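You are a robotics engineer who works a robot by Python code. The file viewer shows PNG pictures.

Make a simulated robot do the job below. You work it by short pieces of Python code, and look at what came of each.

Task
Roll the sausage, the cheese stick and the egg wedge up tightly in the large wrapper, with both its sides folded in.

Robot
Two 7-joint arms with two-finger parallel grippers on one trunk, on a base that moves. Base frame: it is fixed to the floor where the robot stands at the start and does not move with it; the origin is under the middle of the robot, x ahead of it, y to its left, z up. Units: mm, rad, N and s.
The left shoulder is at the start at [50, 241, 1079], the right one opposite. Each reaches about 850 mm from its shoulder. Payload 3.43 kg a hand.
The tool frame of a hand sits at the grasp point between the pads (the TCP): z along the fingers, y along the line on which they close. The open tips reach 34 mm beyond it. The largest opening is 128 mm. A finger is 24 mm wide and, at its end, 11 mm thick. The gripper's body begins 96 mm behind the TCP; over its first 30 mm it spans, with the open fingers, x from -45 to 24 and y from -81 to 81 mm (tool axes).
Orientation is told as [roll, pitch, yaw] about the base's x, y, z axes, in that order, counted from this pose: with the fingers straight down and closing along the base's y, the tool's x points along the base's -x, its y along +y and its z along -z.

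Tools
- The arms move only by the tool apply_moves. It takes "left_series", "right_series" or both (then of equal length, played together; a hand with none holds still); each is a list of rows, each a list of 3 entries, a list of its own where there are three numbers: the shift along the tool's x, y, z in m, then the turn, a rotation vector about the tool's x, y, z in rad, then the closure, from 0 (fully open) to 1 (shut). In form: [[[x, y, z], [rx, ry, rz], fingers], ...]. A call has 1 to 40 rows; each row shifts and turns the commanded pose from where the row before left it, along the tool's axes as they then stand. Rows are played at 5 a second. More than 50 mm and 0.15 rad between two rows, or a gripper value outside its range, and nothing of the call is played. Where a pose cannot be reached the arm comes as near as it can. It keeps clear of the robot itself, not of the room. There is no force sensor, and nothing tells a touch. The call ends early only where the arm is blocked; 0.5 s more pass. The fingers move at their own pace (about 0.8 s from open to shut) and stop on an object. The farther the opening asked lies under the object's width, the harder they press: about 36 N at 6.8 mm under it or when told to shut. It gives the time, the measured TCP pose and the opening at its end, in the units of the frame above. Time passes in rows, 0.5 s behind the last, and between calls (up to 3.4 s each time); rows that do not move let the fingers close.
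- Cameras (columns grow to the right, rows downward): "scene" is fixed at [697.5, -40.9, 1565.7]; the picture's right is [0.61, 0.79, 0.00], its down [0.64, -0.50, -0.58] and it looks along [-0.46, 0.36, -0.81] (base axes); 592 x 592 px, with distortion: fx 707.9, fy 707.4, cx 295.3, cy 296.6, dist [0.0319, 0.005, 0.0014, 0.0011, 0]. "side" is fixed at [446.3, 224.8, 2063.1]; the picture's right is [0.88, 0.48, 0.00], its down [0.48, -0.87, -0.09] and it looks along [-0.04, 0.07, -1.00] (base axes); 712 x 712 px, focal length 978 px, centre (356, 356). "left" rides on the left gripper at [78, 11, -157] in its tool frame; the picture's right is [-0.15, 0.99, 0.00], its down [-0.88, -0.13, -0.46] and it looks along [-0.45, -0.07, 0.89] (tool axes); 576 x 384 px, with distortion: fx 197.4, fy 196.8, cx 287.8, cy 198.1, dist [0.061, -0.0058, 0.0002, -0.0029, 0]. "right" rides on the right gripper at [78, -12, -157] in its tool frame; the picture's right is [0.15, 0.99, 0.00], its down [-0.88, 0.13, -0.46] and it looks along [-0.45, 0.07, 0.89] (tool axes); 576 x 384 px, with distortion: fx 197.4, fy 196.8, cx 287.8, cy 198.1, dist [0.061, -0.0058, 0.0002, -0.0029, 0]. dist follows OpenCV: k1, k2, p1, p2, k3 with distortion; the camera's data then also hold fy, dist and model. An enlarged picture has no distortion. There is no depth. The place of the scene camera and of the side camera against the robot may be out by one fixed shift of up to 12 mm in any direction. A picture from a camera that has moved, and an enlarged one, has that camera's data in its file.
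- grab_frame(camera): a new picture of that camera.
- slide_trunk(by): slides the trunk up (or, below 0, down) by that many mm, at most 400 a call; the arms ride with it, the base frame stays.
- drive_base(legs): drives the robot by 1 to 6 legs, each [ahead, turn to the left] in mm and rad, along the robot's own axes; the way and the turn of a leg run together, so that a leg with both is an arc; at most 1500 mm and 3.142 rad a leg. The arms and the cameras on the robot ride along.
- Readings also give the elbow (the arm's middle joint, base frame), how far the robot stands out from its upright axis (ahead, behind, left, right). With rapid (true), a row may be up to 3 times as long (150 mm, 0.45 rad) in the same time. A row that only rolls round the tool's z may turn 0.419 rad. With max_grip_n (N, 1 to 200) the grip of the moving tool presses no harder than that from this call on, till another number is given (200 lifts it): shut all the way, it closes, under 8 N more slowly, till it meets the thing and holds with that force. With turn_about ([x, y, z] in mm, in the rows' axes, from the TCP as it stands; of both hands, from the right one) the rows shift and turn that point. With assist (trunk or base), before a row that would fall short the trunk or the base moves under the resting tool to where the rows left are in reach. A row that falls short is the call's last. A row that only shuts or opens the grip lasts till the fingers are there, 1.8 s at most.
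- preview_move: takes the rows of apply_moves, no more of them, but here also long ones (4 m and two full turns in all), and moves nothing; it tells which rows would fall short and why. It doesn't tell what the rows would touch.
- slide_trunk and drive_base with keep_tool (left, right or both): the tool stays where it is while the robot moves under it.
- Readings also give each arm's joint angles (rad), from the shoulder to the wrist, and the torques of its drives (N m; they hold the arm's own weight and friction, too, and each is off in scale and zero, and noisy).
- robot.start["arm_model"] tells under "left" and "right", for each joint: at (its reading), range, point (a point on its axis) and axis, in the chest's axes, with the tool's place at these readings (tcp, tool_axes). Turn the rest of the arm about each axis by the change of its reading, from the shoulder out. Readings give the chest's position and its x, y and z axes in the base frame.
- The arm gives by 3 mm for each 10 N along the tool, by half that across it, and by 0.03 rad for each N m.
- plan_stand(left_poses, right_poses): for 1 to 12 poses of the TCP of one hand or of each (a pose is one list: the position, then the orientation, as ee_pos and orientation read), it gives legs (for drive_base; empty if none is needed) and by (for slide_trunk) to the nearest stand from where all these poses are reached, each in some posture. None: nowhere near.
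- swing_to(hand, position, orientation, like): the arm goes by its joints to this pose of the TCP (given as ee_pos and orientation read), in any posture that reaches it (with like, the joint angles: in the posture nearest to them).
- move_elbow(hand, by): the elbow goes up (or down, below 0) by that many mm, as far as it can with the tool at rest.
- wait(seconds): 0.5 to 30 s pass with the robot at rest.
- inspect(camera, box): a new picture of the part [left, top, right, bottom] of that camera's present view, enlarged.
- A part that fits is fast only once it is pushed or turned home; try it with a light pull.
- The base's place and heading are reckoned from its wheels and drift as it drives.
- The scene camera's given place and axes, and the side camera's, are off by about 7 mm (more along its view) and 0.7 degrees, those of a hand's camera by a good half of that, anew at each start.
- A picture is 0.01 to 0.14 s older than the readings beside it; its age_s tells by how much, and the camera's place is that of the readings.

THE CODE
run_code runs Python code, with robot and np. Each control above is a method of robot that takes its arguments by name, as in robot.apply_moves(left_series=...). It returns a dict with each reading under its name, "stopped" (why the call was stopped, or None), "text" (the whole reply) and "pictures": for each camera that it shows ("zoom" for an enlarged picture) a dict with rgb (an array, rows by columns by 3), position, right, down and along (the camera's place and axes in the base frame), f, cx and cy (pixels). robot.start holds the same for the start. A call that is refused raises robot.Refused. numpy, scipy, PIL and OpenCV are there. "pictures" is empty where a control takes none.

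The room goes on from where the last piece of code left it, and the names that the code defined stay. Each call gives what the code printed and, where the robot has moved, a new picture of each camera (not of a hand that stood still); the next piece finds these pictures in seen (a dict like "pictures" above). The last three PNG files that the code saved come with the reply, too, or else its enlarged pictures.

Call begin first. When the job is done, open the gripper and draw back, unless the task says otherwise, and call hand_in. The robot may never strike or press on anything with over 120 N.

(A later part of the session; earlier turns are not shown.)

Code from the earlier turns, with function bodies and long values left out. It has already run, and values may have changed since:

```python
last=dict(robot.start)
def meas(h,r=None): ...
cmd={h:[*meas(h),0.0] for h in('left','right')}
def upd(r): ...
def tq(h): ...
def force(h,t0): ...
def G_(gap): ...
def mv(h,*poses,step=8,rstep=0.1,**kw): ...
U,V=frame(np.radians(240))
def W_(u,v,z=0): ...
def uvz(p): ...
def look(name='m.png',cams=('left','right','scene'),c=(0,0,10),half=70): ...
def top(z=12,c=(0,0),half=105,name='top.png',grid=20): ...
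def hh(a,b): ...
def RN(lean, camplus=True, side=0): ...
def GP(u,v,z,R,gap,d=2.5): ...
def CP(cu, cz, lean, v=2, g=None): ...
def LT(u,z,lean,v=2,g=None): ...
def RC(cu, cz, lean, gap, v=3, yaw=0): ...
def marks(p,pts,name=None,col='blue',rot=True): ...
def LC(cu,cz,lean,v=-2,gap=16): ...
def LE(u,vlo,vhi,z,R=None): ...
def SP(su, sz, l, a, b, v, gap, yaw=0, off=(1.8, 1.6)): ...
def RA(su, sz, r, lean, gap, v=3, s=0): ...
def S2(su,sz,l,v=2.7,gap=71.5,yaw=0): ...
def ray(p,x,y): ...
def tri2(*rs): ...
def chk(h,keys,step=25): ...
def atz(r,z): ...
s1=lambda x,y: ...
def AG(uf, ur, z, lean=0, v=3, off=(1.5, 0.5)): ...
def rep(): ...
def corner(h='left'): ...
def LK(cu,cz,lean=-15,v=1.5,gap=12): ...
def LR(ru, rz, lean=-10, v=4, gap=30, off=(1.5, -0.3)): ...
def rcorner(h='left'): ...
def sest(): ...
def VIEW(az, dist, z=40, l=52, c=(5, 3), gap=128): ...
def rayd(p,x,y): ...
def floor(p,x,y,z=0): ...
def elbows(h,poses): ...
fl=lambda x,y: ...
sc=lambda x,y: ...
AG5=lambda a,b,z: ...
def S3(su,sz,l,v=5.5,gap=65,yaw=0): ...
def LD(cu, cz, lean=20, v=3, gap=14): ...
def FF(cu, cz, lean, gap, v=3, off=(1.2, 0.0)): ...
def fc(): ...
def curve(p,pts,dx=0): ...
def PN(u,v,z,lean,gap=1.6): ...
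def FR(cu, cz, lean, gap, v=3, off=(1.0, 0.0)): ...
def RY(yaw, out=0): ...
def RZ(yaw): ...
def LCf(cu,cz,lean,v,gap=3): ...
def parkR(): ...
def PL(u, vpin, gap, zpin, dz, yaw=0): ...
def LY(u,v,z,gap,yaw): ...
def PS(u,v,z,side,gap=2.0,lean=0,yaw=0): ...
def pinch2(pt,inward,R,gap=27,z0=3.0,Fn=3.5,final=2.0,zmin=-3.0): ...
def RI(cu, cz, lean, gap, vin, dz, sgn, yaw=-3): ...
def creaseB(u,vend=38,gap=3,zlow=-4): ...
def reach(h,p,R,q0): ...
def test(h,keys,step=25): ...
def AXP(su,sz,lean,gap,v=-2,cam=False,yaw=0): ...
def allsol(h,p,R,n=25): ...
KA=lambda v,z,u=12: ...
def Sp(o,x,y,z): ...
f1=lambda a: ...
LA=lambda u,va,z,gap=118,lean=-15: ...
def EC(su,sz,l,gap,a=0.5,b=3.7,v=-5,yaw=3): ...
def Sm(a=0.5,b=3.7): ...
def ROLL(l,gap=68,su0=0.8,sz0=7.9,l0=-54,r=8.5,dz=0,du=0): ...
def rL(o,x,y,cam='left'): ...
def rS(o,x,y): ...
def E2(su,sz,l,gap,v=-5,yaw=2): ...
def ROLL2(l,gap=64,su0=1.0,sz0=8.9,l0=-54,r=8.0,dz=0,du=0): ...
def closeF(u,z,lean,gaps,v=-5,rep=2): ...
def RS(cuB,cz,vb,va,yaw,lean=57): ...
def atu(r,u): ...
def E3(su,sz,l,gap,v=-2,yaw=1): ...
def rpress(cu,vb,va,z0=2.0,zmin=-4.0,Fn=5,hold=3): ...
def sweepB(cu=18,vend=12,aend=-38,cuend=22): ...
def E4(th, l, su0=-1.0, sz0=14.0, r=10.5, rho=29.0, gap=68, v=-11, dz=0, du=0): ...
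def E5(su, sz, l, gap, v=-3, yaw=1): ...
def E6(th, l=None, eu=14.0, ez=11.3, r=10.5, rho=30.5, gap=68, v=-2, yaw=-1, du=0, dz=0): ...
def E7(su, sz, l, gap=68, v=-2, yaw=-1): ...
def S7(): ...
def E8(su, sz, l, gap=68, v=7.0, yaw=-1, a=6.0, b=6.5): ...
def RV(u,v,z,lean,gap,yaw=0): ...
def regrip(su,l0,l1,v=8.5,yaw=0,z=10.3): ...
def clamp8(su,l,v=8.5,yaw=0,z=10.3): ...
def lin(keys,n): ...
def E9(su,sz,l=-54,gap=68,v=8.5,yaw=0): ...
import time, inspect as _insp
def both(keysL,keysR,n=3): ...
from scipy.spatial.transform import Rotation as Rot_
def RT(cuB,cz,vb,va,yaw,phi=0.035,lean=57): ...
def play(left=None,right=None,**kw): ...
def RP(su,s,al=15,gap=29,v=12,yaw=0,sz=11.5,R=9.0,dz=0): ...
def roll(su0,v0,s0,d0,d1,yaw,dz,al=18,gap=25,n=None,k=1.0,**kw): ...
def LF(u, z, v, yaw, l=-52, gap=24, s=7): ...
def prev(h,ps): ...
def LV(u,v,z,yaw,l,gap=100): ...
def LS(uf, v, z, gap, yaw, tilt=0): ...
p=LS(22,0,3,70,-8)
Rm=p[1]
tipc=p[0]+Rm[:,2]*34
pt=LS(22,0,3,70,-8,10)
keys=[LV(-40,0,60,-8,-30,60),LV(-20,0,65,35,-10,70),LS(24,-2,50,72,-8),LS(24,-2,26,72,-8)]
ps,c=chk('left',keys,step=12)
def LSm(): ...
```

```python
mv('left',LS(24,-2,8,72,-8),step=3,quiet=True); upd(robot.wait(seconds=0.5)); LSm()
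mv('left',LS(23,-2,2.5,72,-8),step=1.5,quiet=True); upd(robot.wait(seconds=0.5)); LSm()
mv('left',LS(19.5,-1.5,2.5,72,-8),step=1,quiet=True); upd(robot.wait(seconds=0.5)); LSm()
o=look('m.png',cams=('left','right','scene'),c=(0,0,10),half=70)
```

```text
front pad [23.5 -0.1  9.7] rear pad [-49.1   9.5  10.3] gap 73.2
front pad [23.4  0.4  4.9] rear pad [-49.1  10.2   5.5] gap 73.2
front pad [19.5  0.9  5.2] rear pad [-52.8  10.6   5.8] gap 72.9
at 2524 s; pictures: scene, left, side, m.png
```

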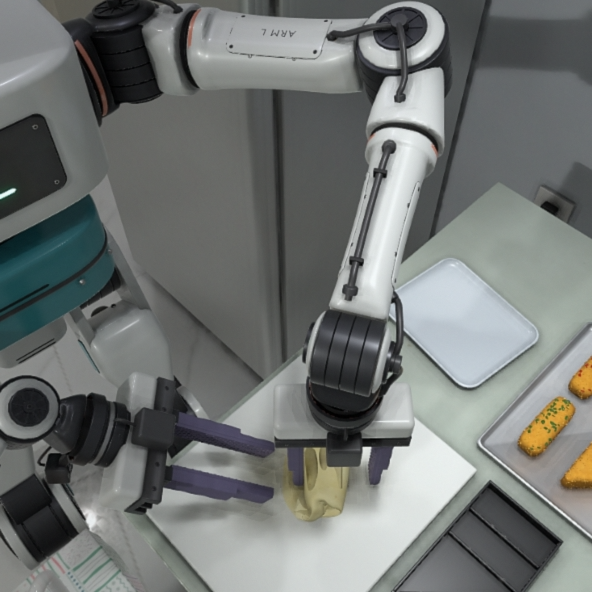

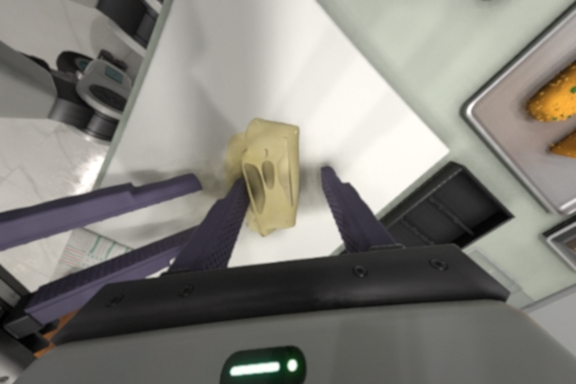

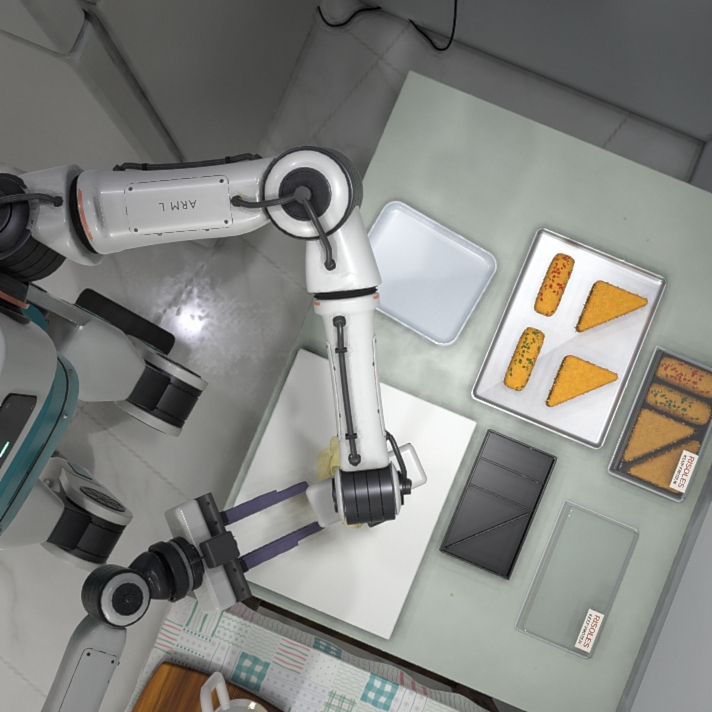

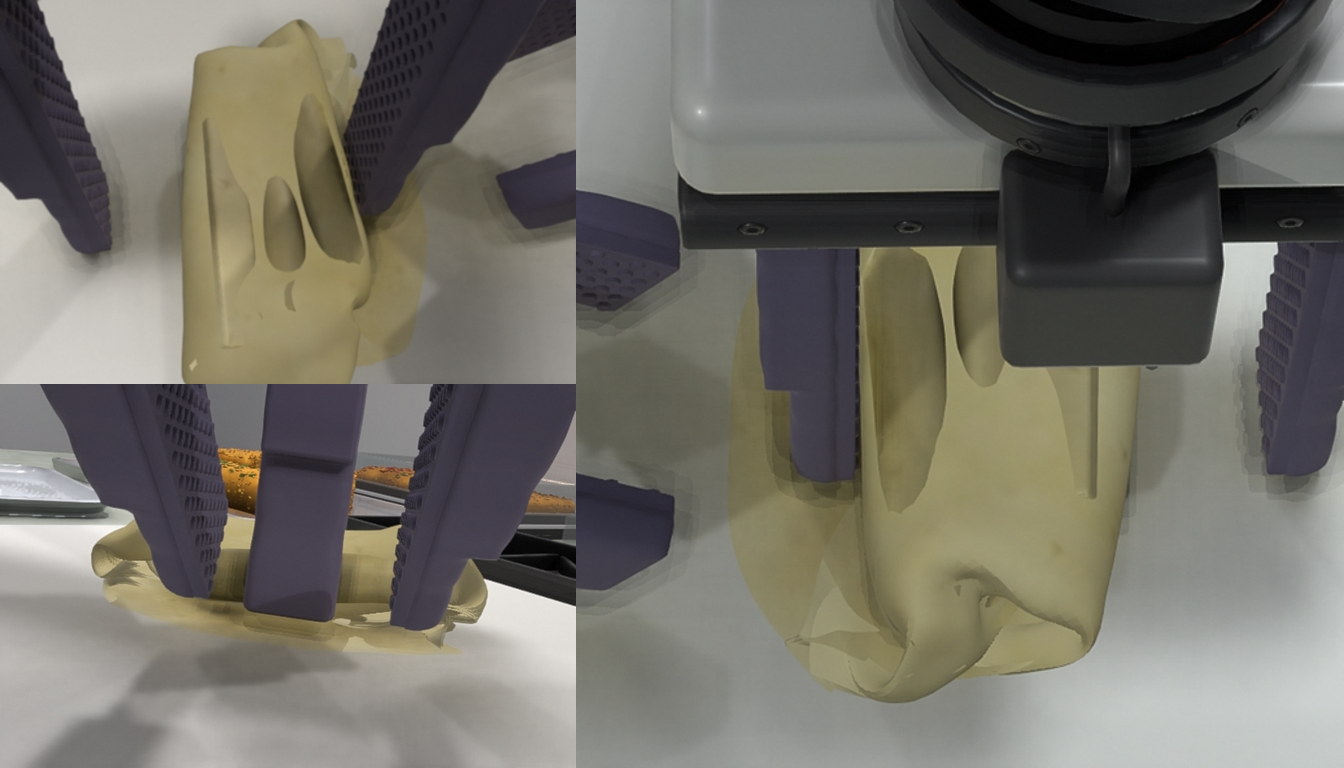

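```python
mv('left',LS(19.5,-1.5,0.8,72,-8),step=1,quiet=True,max_grip_n=5); upd(robot.wait(seconds=0.5)); LSm()
K=lin([(70,12,20,-20,-8,0.0),(50,8,17,-21,-8,0.01),(36.5,4,17,-21,-8,0.01)],8)
Rp=[RT(*k) for k in K]
pm,Rm=meas('left'); Lreal=[pm,Rm,G_(73)]
print([round(float(hh(Lreal,p)),1) for p in Rp])
if min(hh(Lreal,p) for p in Rp)>2.5:
    play(right=Rp,quiet=True,minhh=0); upd(robot.wait(seconds=0.6)); t0=tq('right')
    print(np.round(uvz(meas('right')[0])-uvz(cmd['right'][0]),1))
    o=look('m.png',cams=('left','right','scene'),c=(10,0,10),half=70)
```

```text
front pad [19.3  1.   2.3] rear pad [-51.2  10.5   2.8] gap 71.1
[9.6, 6.1, 5.6, 5.4, 5.0, 4.4, 4.0, 3.5]
[-0.3 -0.5  3.2]
at 2528 s; pictures: scene, right, side, m.png
```

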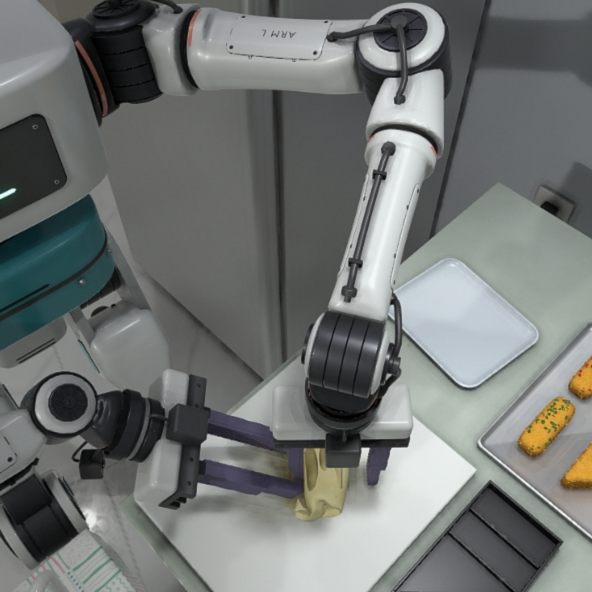

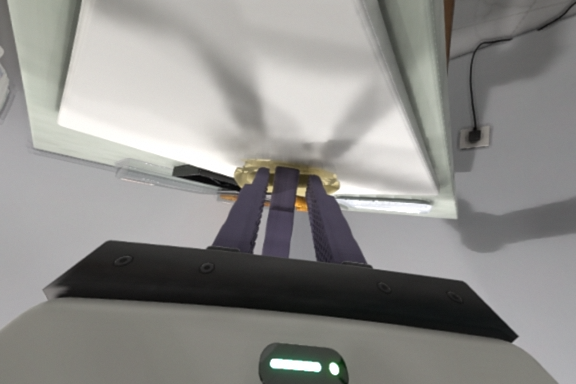

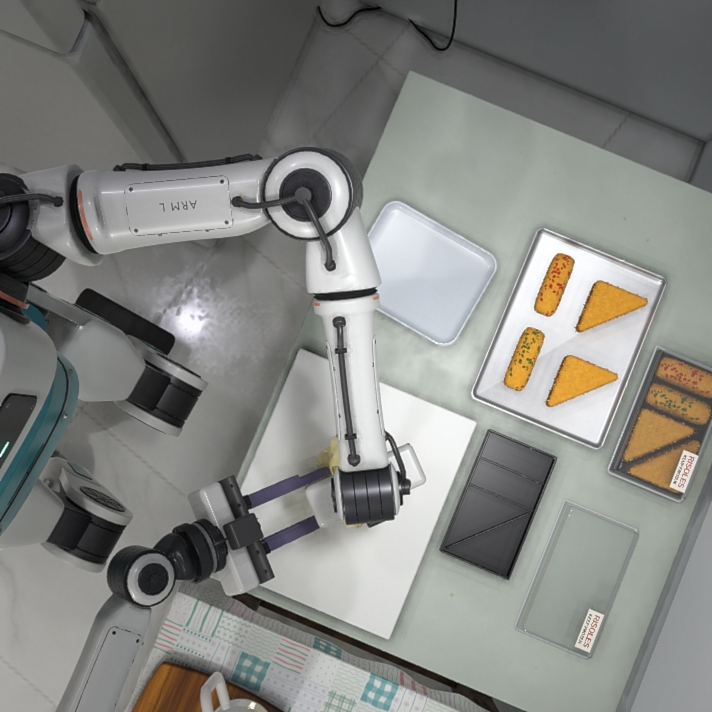

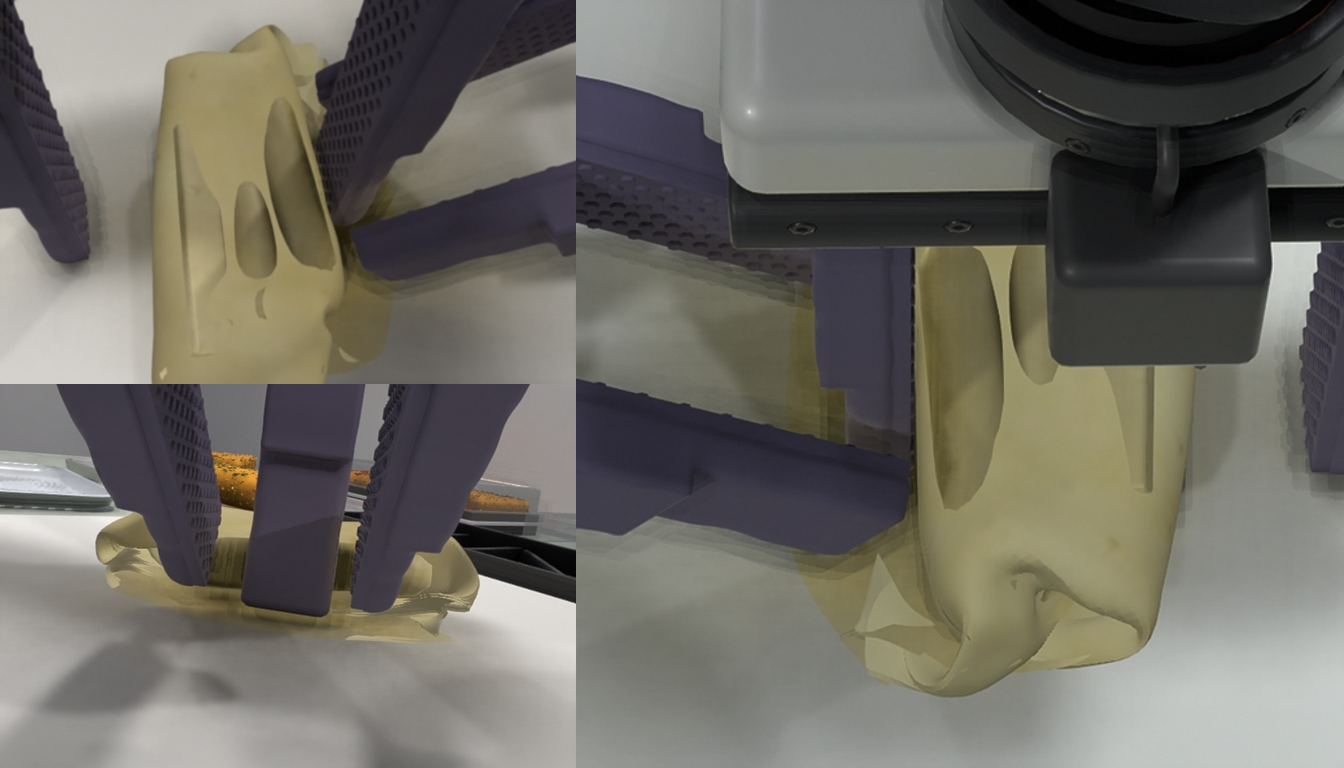

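```python
mv('left',LS(19.5,-1.5,1.5,72,-8),step=1,quiet=True)
K=lin([(36.5,4,17,-21,-8,0.01),(35.5,-3.8,17,-21,-8,0.015)],4)+[(35.5,-3.8,17,-21,-8,0.015)]*2+lin([(35.5,-3.8,17,-21,-8,0.015),(44,-3.8,16,-22,-7,0.015)],8)
play(right=[RT(*k) for k in K],quiet=True,minhh=0); upd(robot.wait(seconds=0.6))
print(np.round(uvz(meas('right')[0])-uvz(cmd['right'][0]),1),np.round(force('right',t0),1)); LSm()
o=look('m.png',cams=('left','right','scene'),c=(10,0,10),half=70)
```

```text
[-3.4 -0.2  6.5] [-1.2 -0.3 -5.1]
front pad [18.5  1.2  4.3] rear pad [-52.   10.6   4.8] gap 71.1
at 2532 s; pictures: scene, right, side, m.png
```

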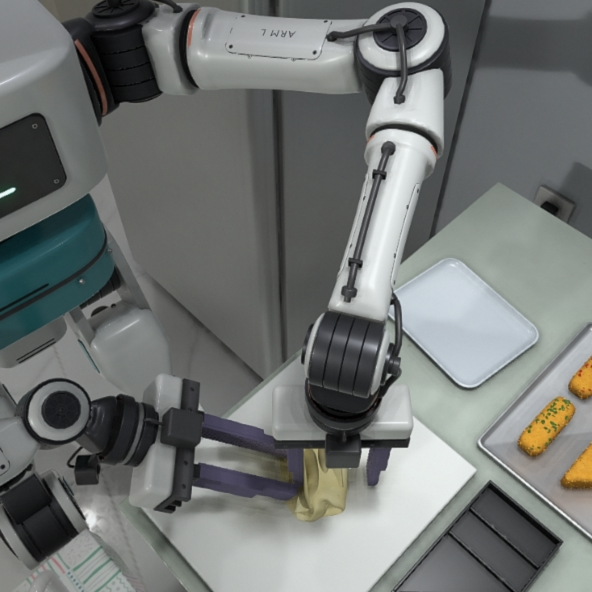

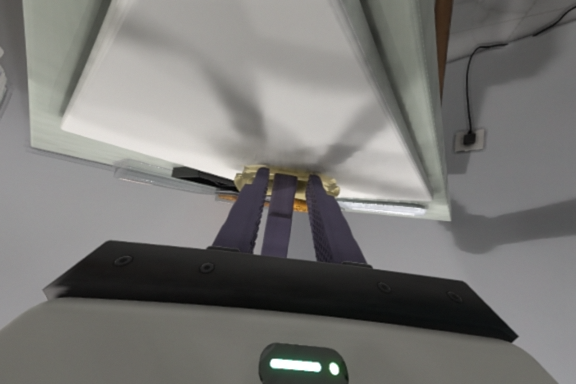

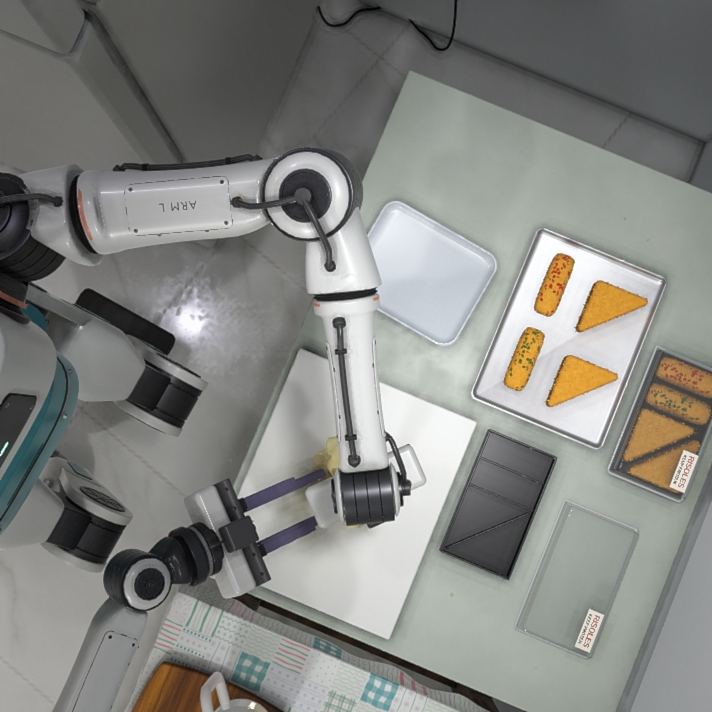

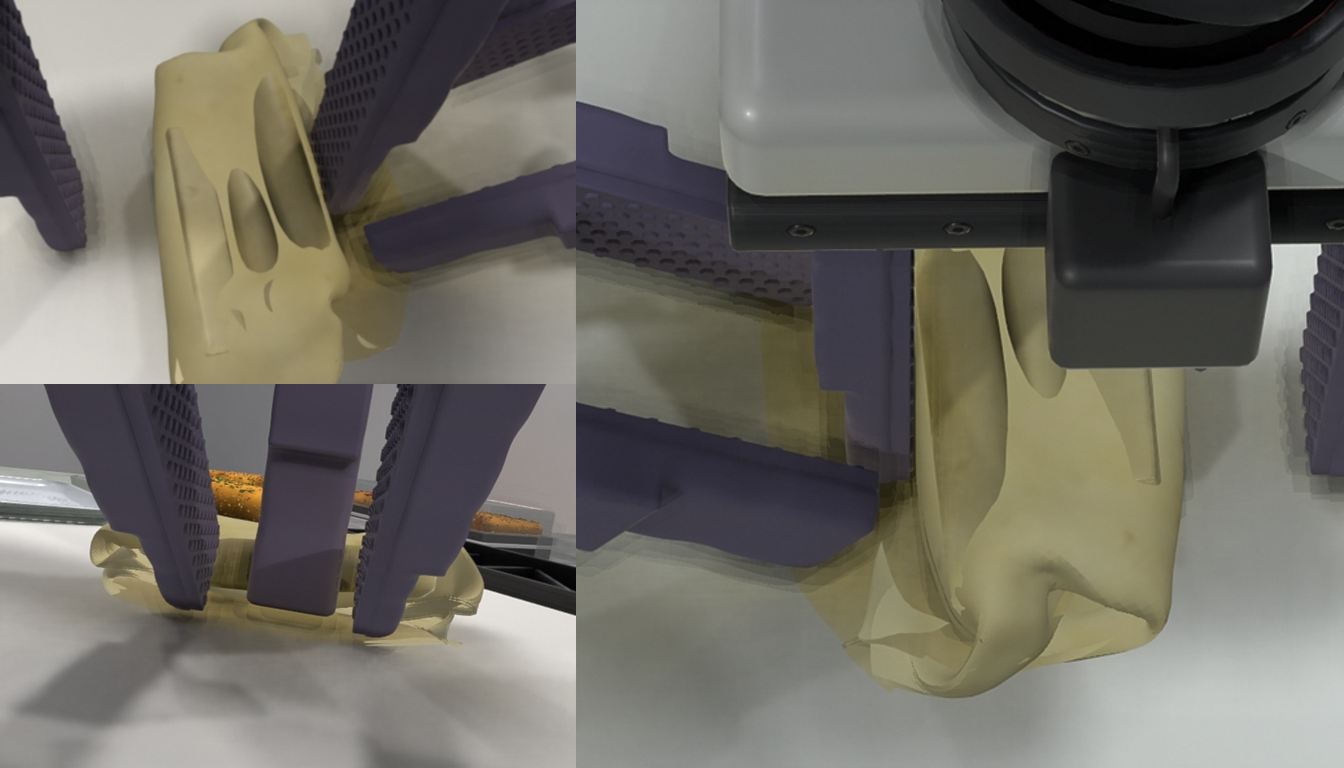

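```python
mv('left',LS(19.5,-1.5,0.8,72,-8),step=1,quiet=True)
K=lin([(44,-3.8,16,-22,-7,0.015),(50.5,-4,15.3,-22.7,-7.5,0.012)],7)
play(right=[RT(*k) for k in K],quiet=True,minhh=0); upd(robot.wait(seconds=0.6))
print(np.round(uvz(meas('right')[0])-uvz(cmd['right'][0]),1),np.round(force('right',t0),1)); LSm()
o=look('m.png',cams=('left','right','scene'),c=(10,0,10),half=70)
```

```text
[-2.8  0.3  5.4] [-2.3 -1.2 -4.5]
front pad [18.1  0.7  2.7] rear pad [-52.4  10.2   3.2] gap 71.1
at 2536 s; pictures: scene, right, side, m.png
```

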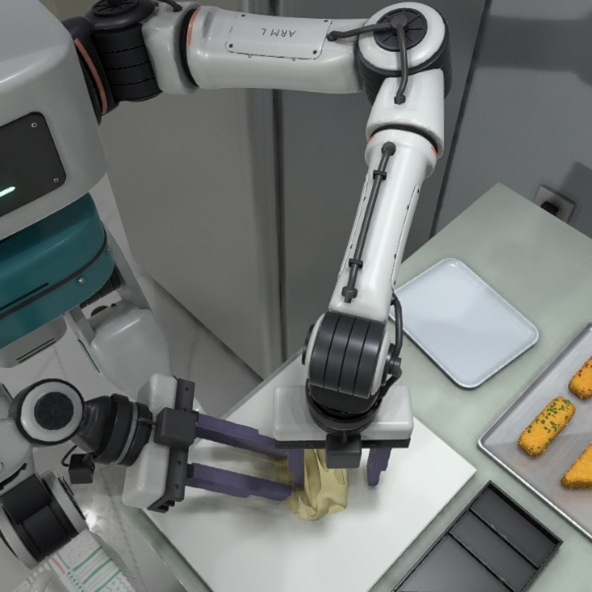

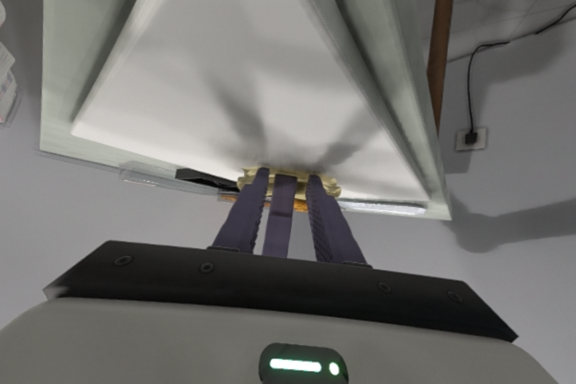

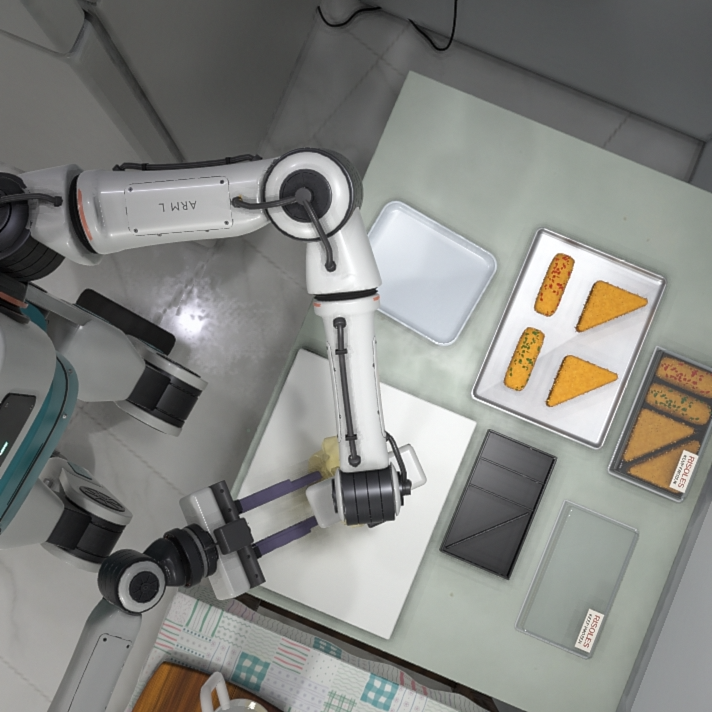

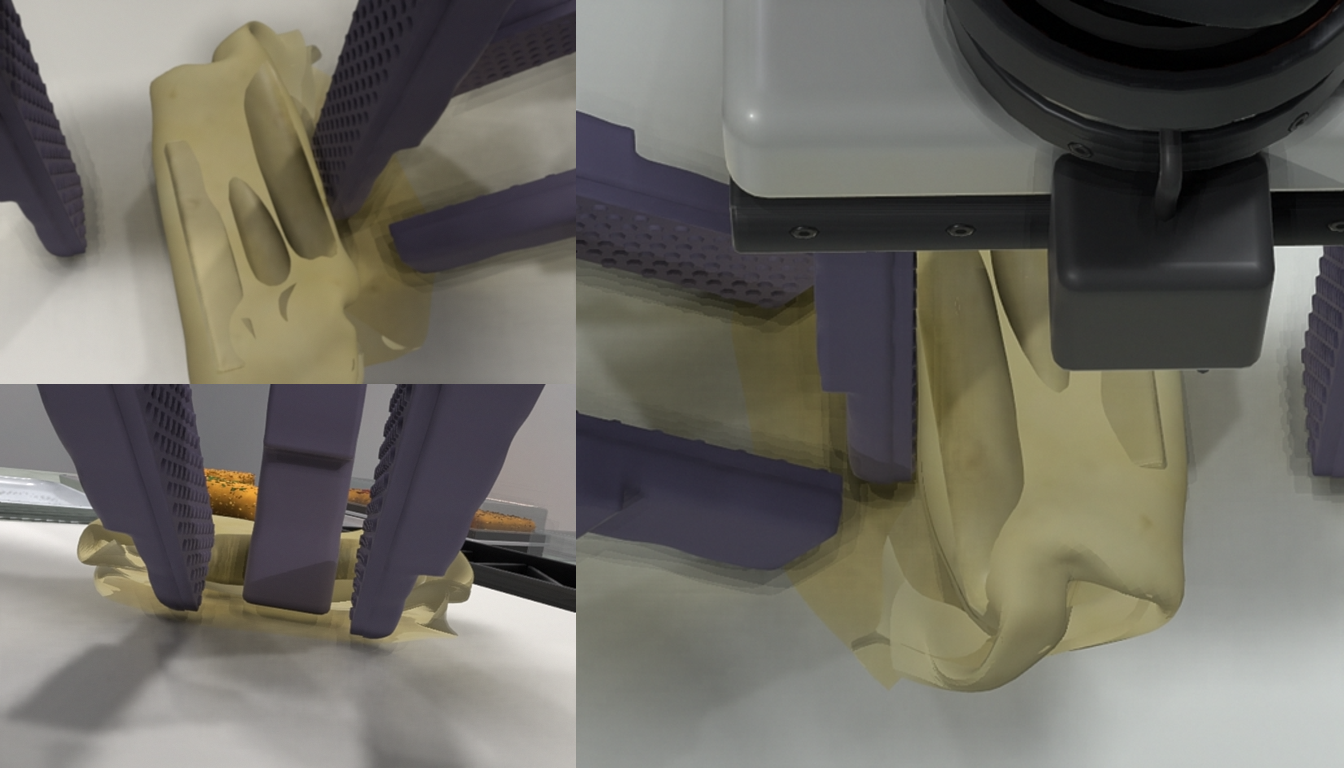

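```python
for nm,x,y,z in (('tail',737,350,1),('tail',790,570,1),('Bcorner',888,688,1),('Bend',965,690,8),('rearB',1180,600,7),('rear',1186,470,7),('cheeseB',1163,465,13),('sausB',985,612,12),('saus',975,450,19),('front',935,520,8)):
    print('S',nm,np.round(atz(rS(o,x,y),z),1))
for nm,x,y,z in (('tail',402,170,1),('tail',432,290,1),('Acorner',420,347,4),('rear',158,170,7),('rear',187,370,7),('rearB',152,85,7),('cheeseB',166,146,13),('cheeseA',220,372,13),('sausA',312,255,17),('sausB',262,75,15),('front',350,260,8),('egg',258,230,17)):
    print('L',nm,np.round(atz(rL(o,x,y,'left'),z),1))
```

```text
S tail [ 49.4 -16.7   1. ]
S tail [45.3 25.9  1. ]
S Bcorner [31.1 49.4  1. ]
S Bend [18.1 54.   8. ]
S rearB [-22.2  43.4   7. ]
S rear [-27.7  20.2   7. ]
S cheeseB [-23.   20.8  13. ]
S sausB [12.8 42.2 12. ]
S saus [10.3 15.4 19. ]
S front [18.6 23.1  8. ]
L tail [49.2 -0.3  1. ]
L tail [ 41.5 -38.6   1. ]
L Acorner [ 30.  -52.9   4. ]
L rear [-26.6  18.8   7. ]
L rear [-34.1 -41.3   7. ]
L rearB [-20.6  49.8   7. ]
L cheeseB [-22.5  23.2  13. ]
L cheeseA [-26.1 -45.   13. ]
L sausA [  7.2 -23.   17. ]
L sausB [13.6 38.4 15. ]
L front [ 19.6 -25.1   8. ]
L egg [ -4.8 -11.9  17. ]
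at 2536 s; pictures: none, as the robot has not moved
```

```python
K=lin([(50.5,-4,15.3,-22.7,-7.5,0.012),(47,-4,15.6,-22.4,-7.5,0.008)],3)
play(right=[RT(*k) for k in K],quiet=True,minhh=0)
mv('left',LS(23,-2,2,72,-8),step=1,quiet=True,minhh=0)
mv('left',LS(24,-2,12,72,-8),step=2,quiet=True,minhh=0)
keys=[LS(24,-2,50,72,-8),LV(-25,0,65,35,-12,80),LV(-40,0,60,-5,-30,100),LV(-48,2,45,-5,-50,118)]
ps,c=chk('left',keys,step=12); print(c)
play(left=ps,quiet=True,minhh=0); upd(robot.wait(seconds=0.6))
o=look('m.png',cams=('left','right','scene'),c=(0,0,12),half=70)
top(z=12,c=(0,0),half=80,name='top.png',grid=20)
print(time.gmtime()[3:5])
```

```text
(251, 7, 180, 76)
(8, 11)
at 2546 s; pictures: scene, left, side, m.png, top.png
```

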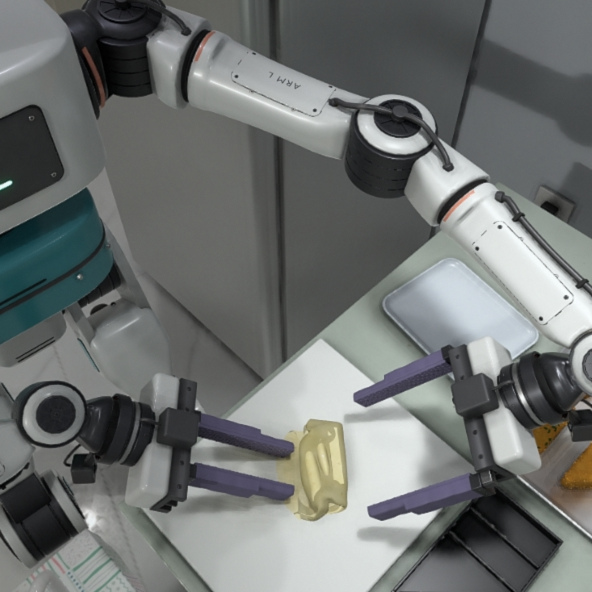

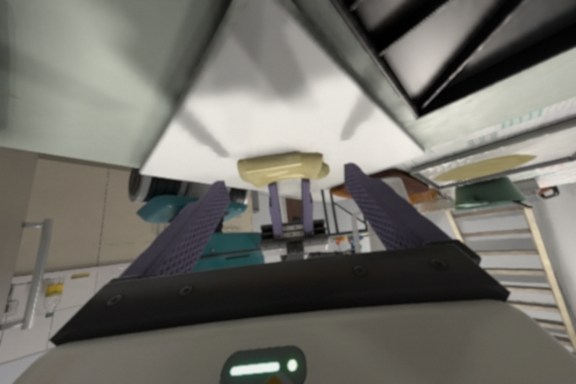

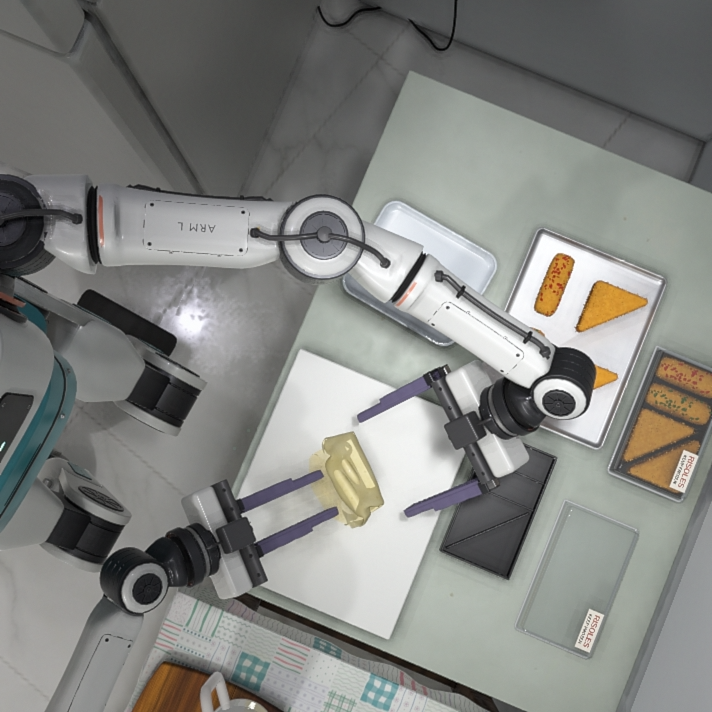

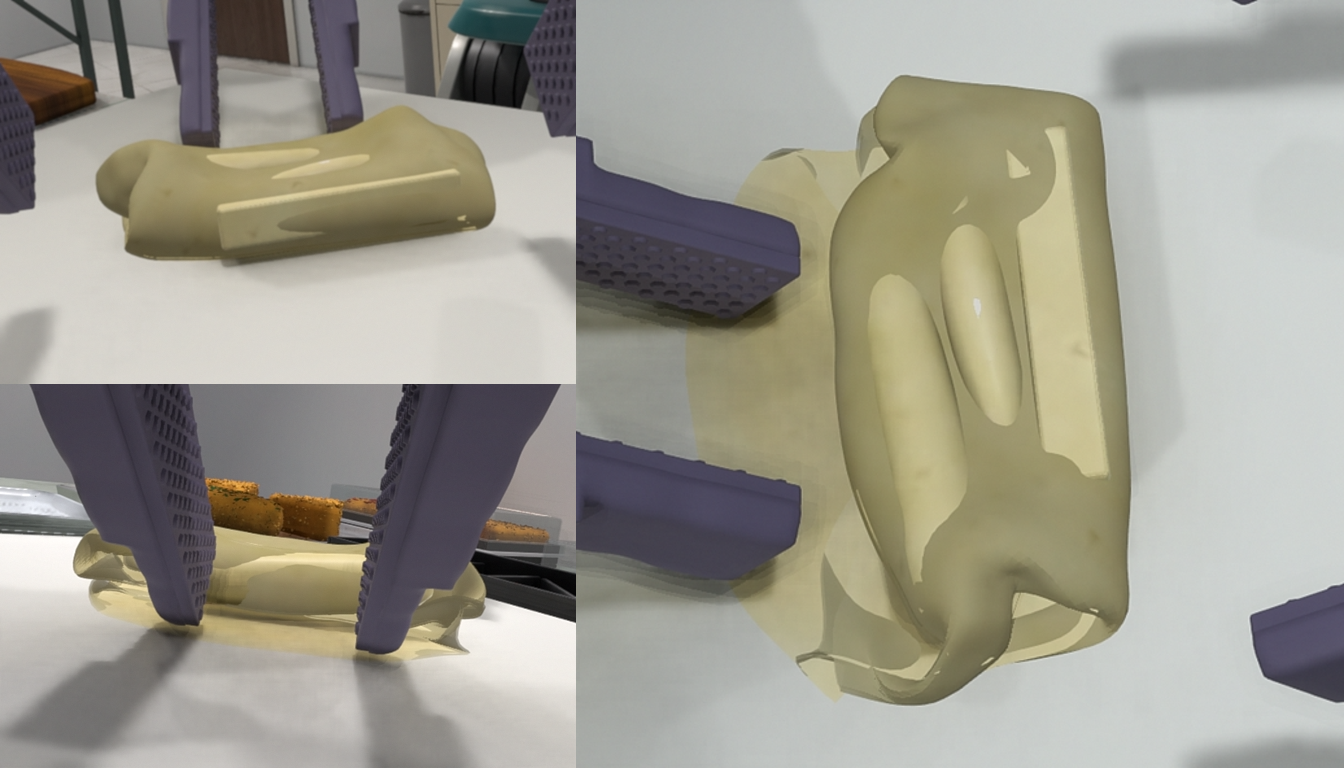

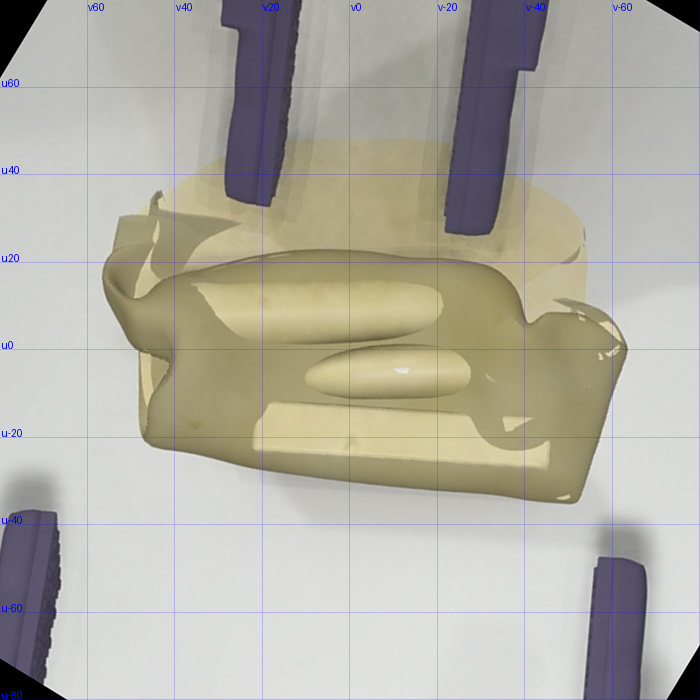

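```python
keys=[E8(-22,30,-52,126,-6,-4),E8(-18,11.5,-54,126,-6,-4)]
ps,c=chk('left',keys,step=4); print(c, prev('left',ps))
play(left=ps,quiet=True,max_grip_n=7); upd(robot.wait(seconds=0.6)); Sm(6,6.5)
for g in (116,106,98):
    mv('left',E8(-18,11.5,-54,g,-6,-4),quiet=True); upd(robot.wait(seconds=0.8))
Sm(6,6.5)
o=look('m.png',cams=('left','right','scene'),c=(-5,-3,12),half=70)
top(z=12,c=(0,0),half=80,name='top.png',grid=20)
```

```text
(421, 44, 273, 30) every row is in reach
lean -52.9 S [-20.   12.3] v -4.4 gap 124.1 low corner [-18.5   4.3]
lean -53.3 S [-19.3  12.8] v -5.0 gap 97.7 low corner [-17.7   4.8]
at 2557 s; pictures: scene, left, side, m.png, top.png
```

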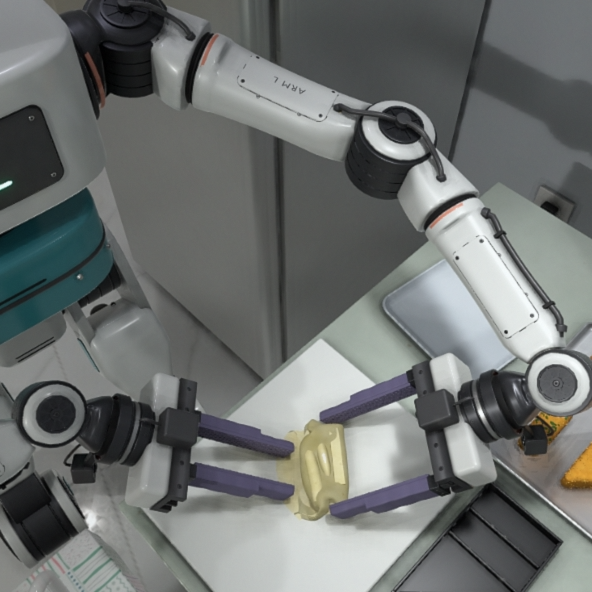

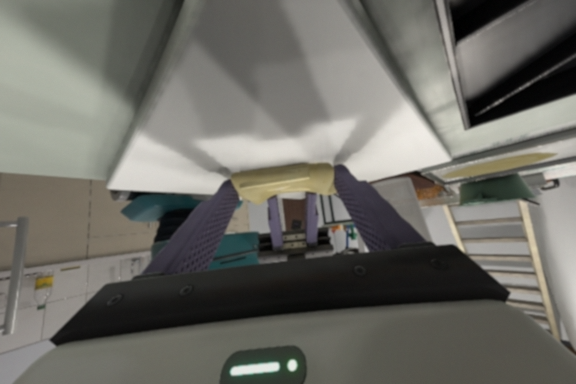

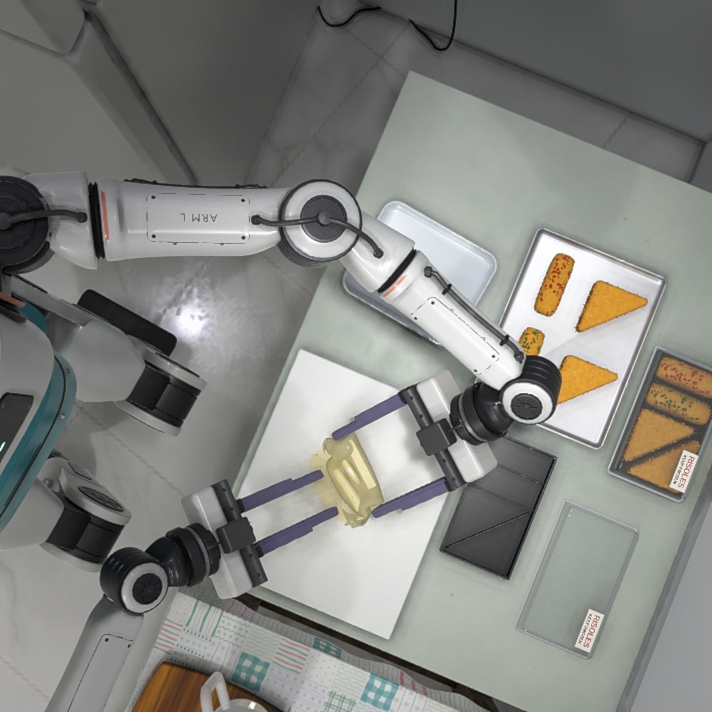

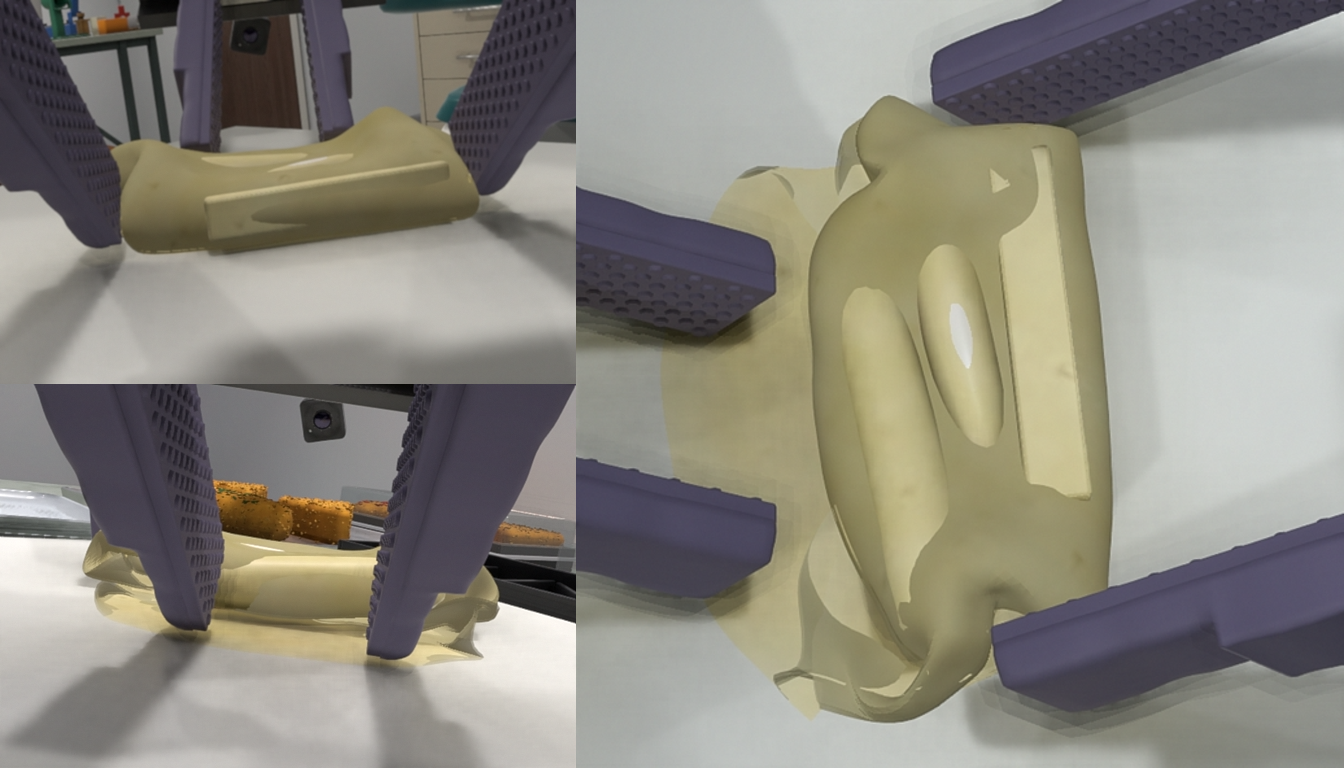

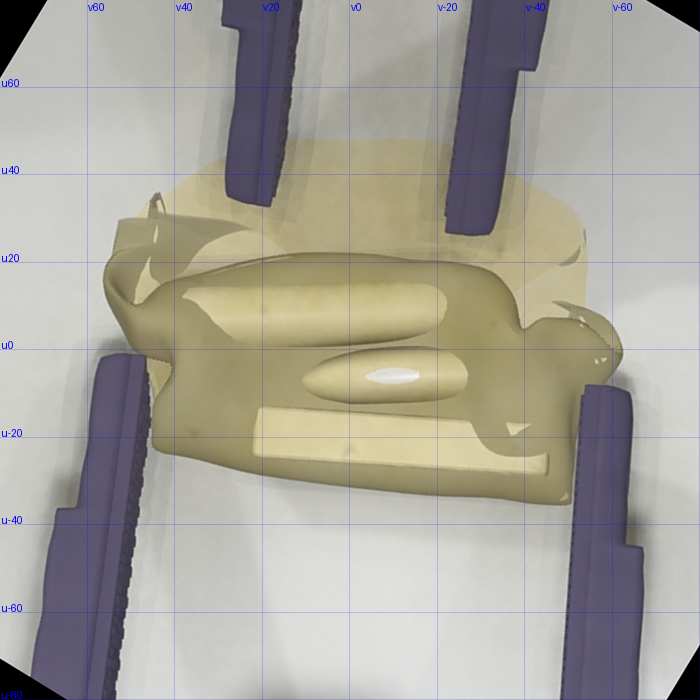

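```python
for g in (92,87,82):
    mv('left',E8(-18.5,10.8,-54,g,-5.5,-4),quiet=True); upd(robot.wait(seconds=0.8))
Sm(6,6.5)
o=look('m.png',cams=('left','right','scene'),c=(-5,-3,12),half=70)
top(z=12,c=(0,0),half=80,name='top.png',grid=20)
```

```text
lean -53.1 S [-19.5  11.9] v -3.9 gap 82.0 low corner [-18.    3.9]
at 2562 s; pictures: scene, left, side, m.png, top.png
```

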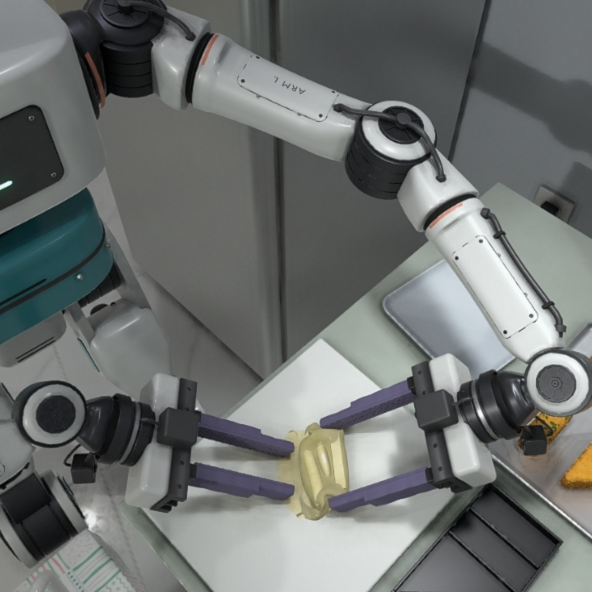

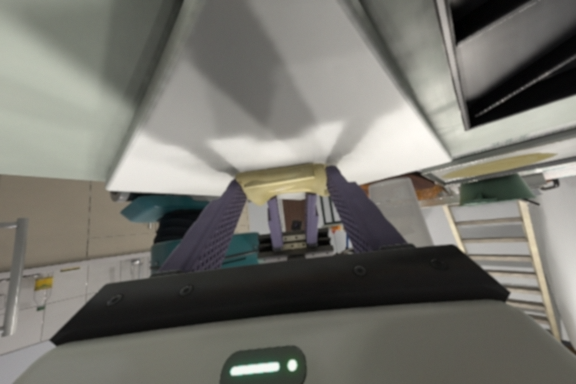

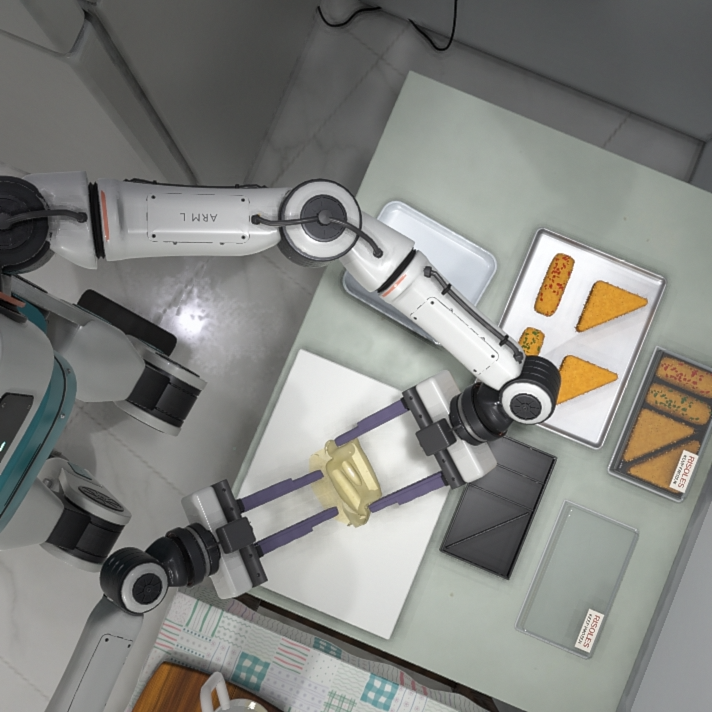

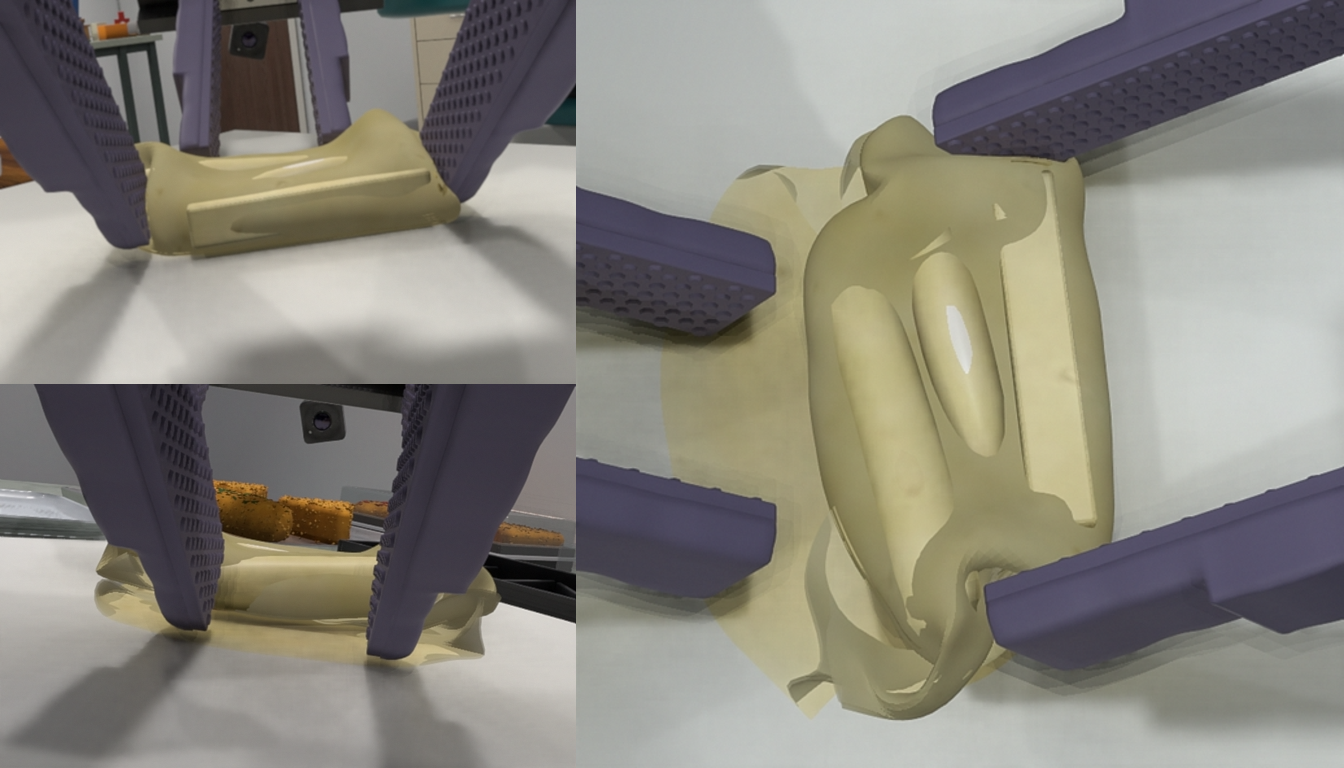

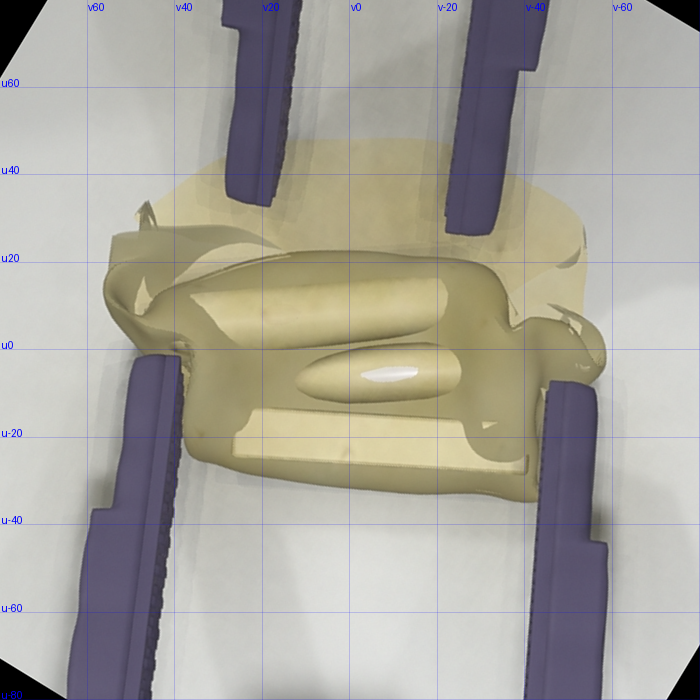

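```python
for g in (78,74,70,63):
    mv('left',E8(-20,10.8,-54,g,-5.5,-4),quiet=True); upd(robot.wait(seconds=0.9))
upd(robot.wait(seconds=0.6))
Sm(6,6.5)
o=look('m.png',cams=('left','right','scene'),c=(-5,-3,12),half=70)
top(z=12,c=(0,0),half=80,name='top.png',grid=20)
```

```text
lean -52.8 S [-23.  12.] v -4.1 gap 70.7 low corner [-21.5   3.9]
at 2570 s; pictures: scene, left, side, m.png, top.png
```

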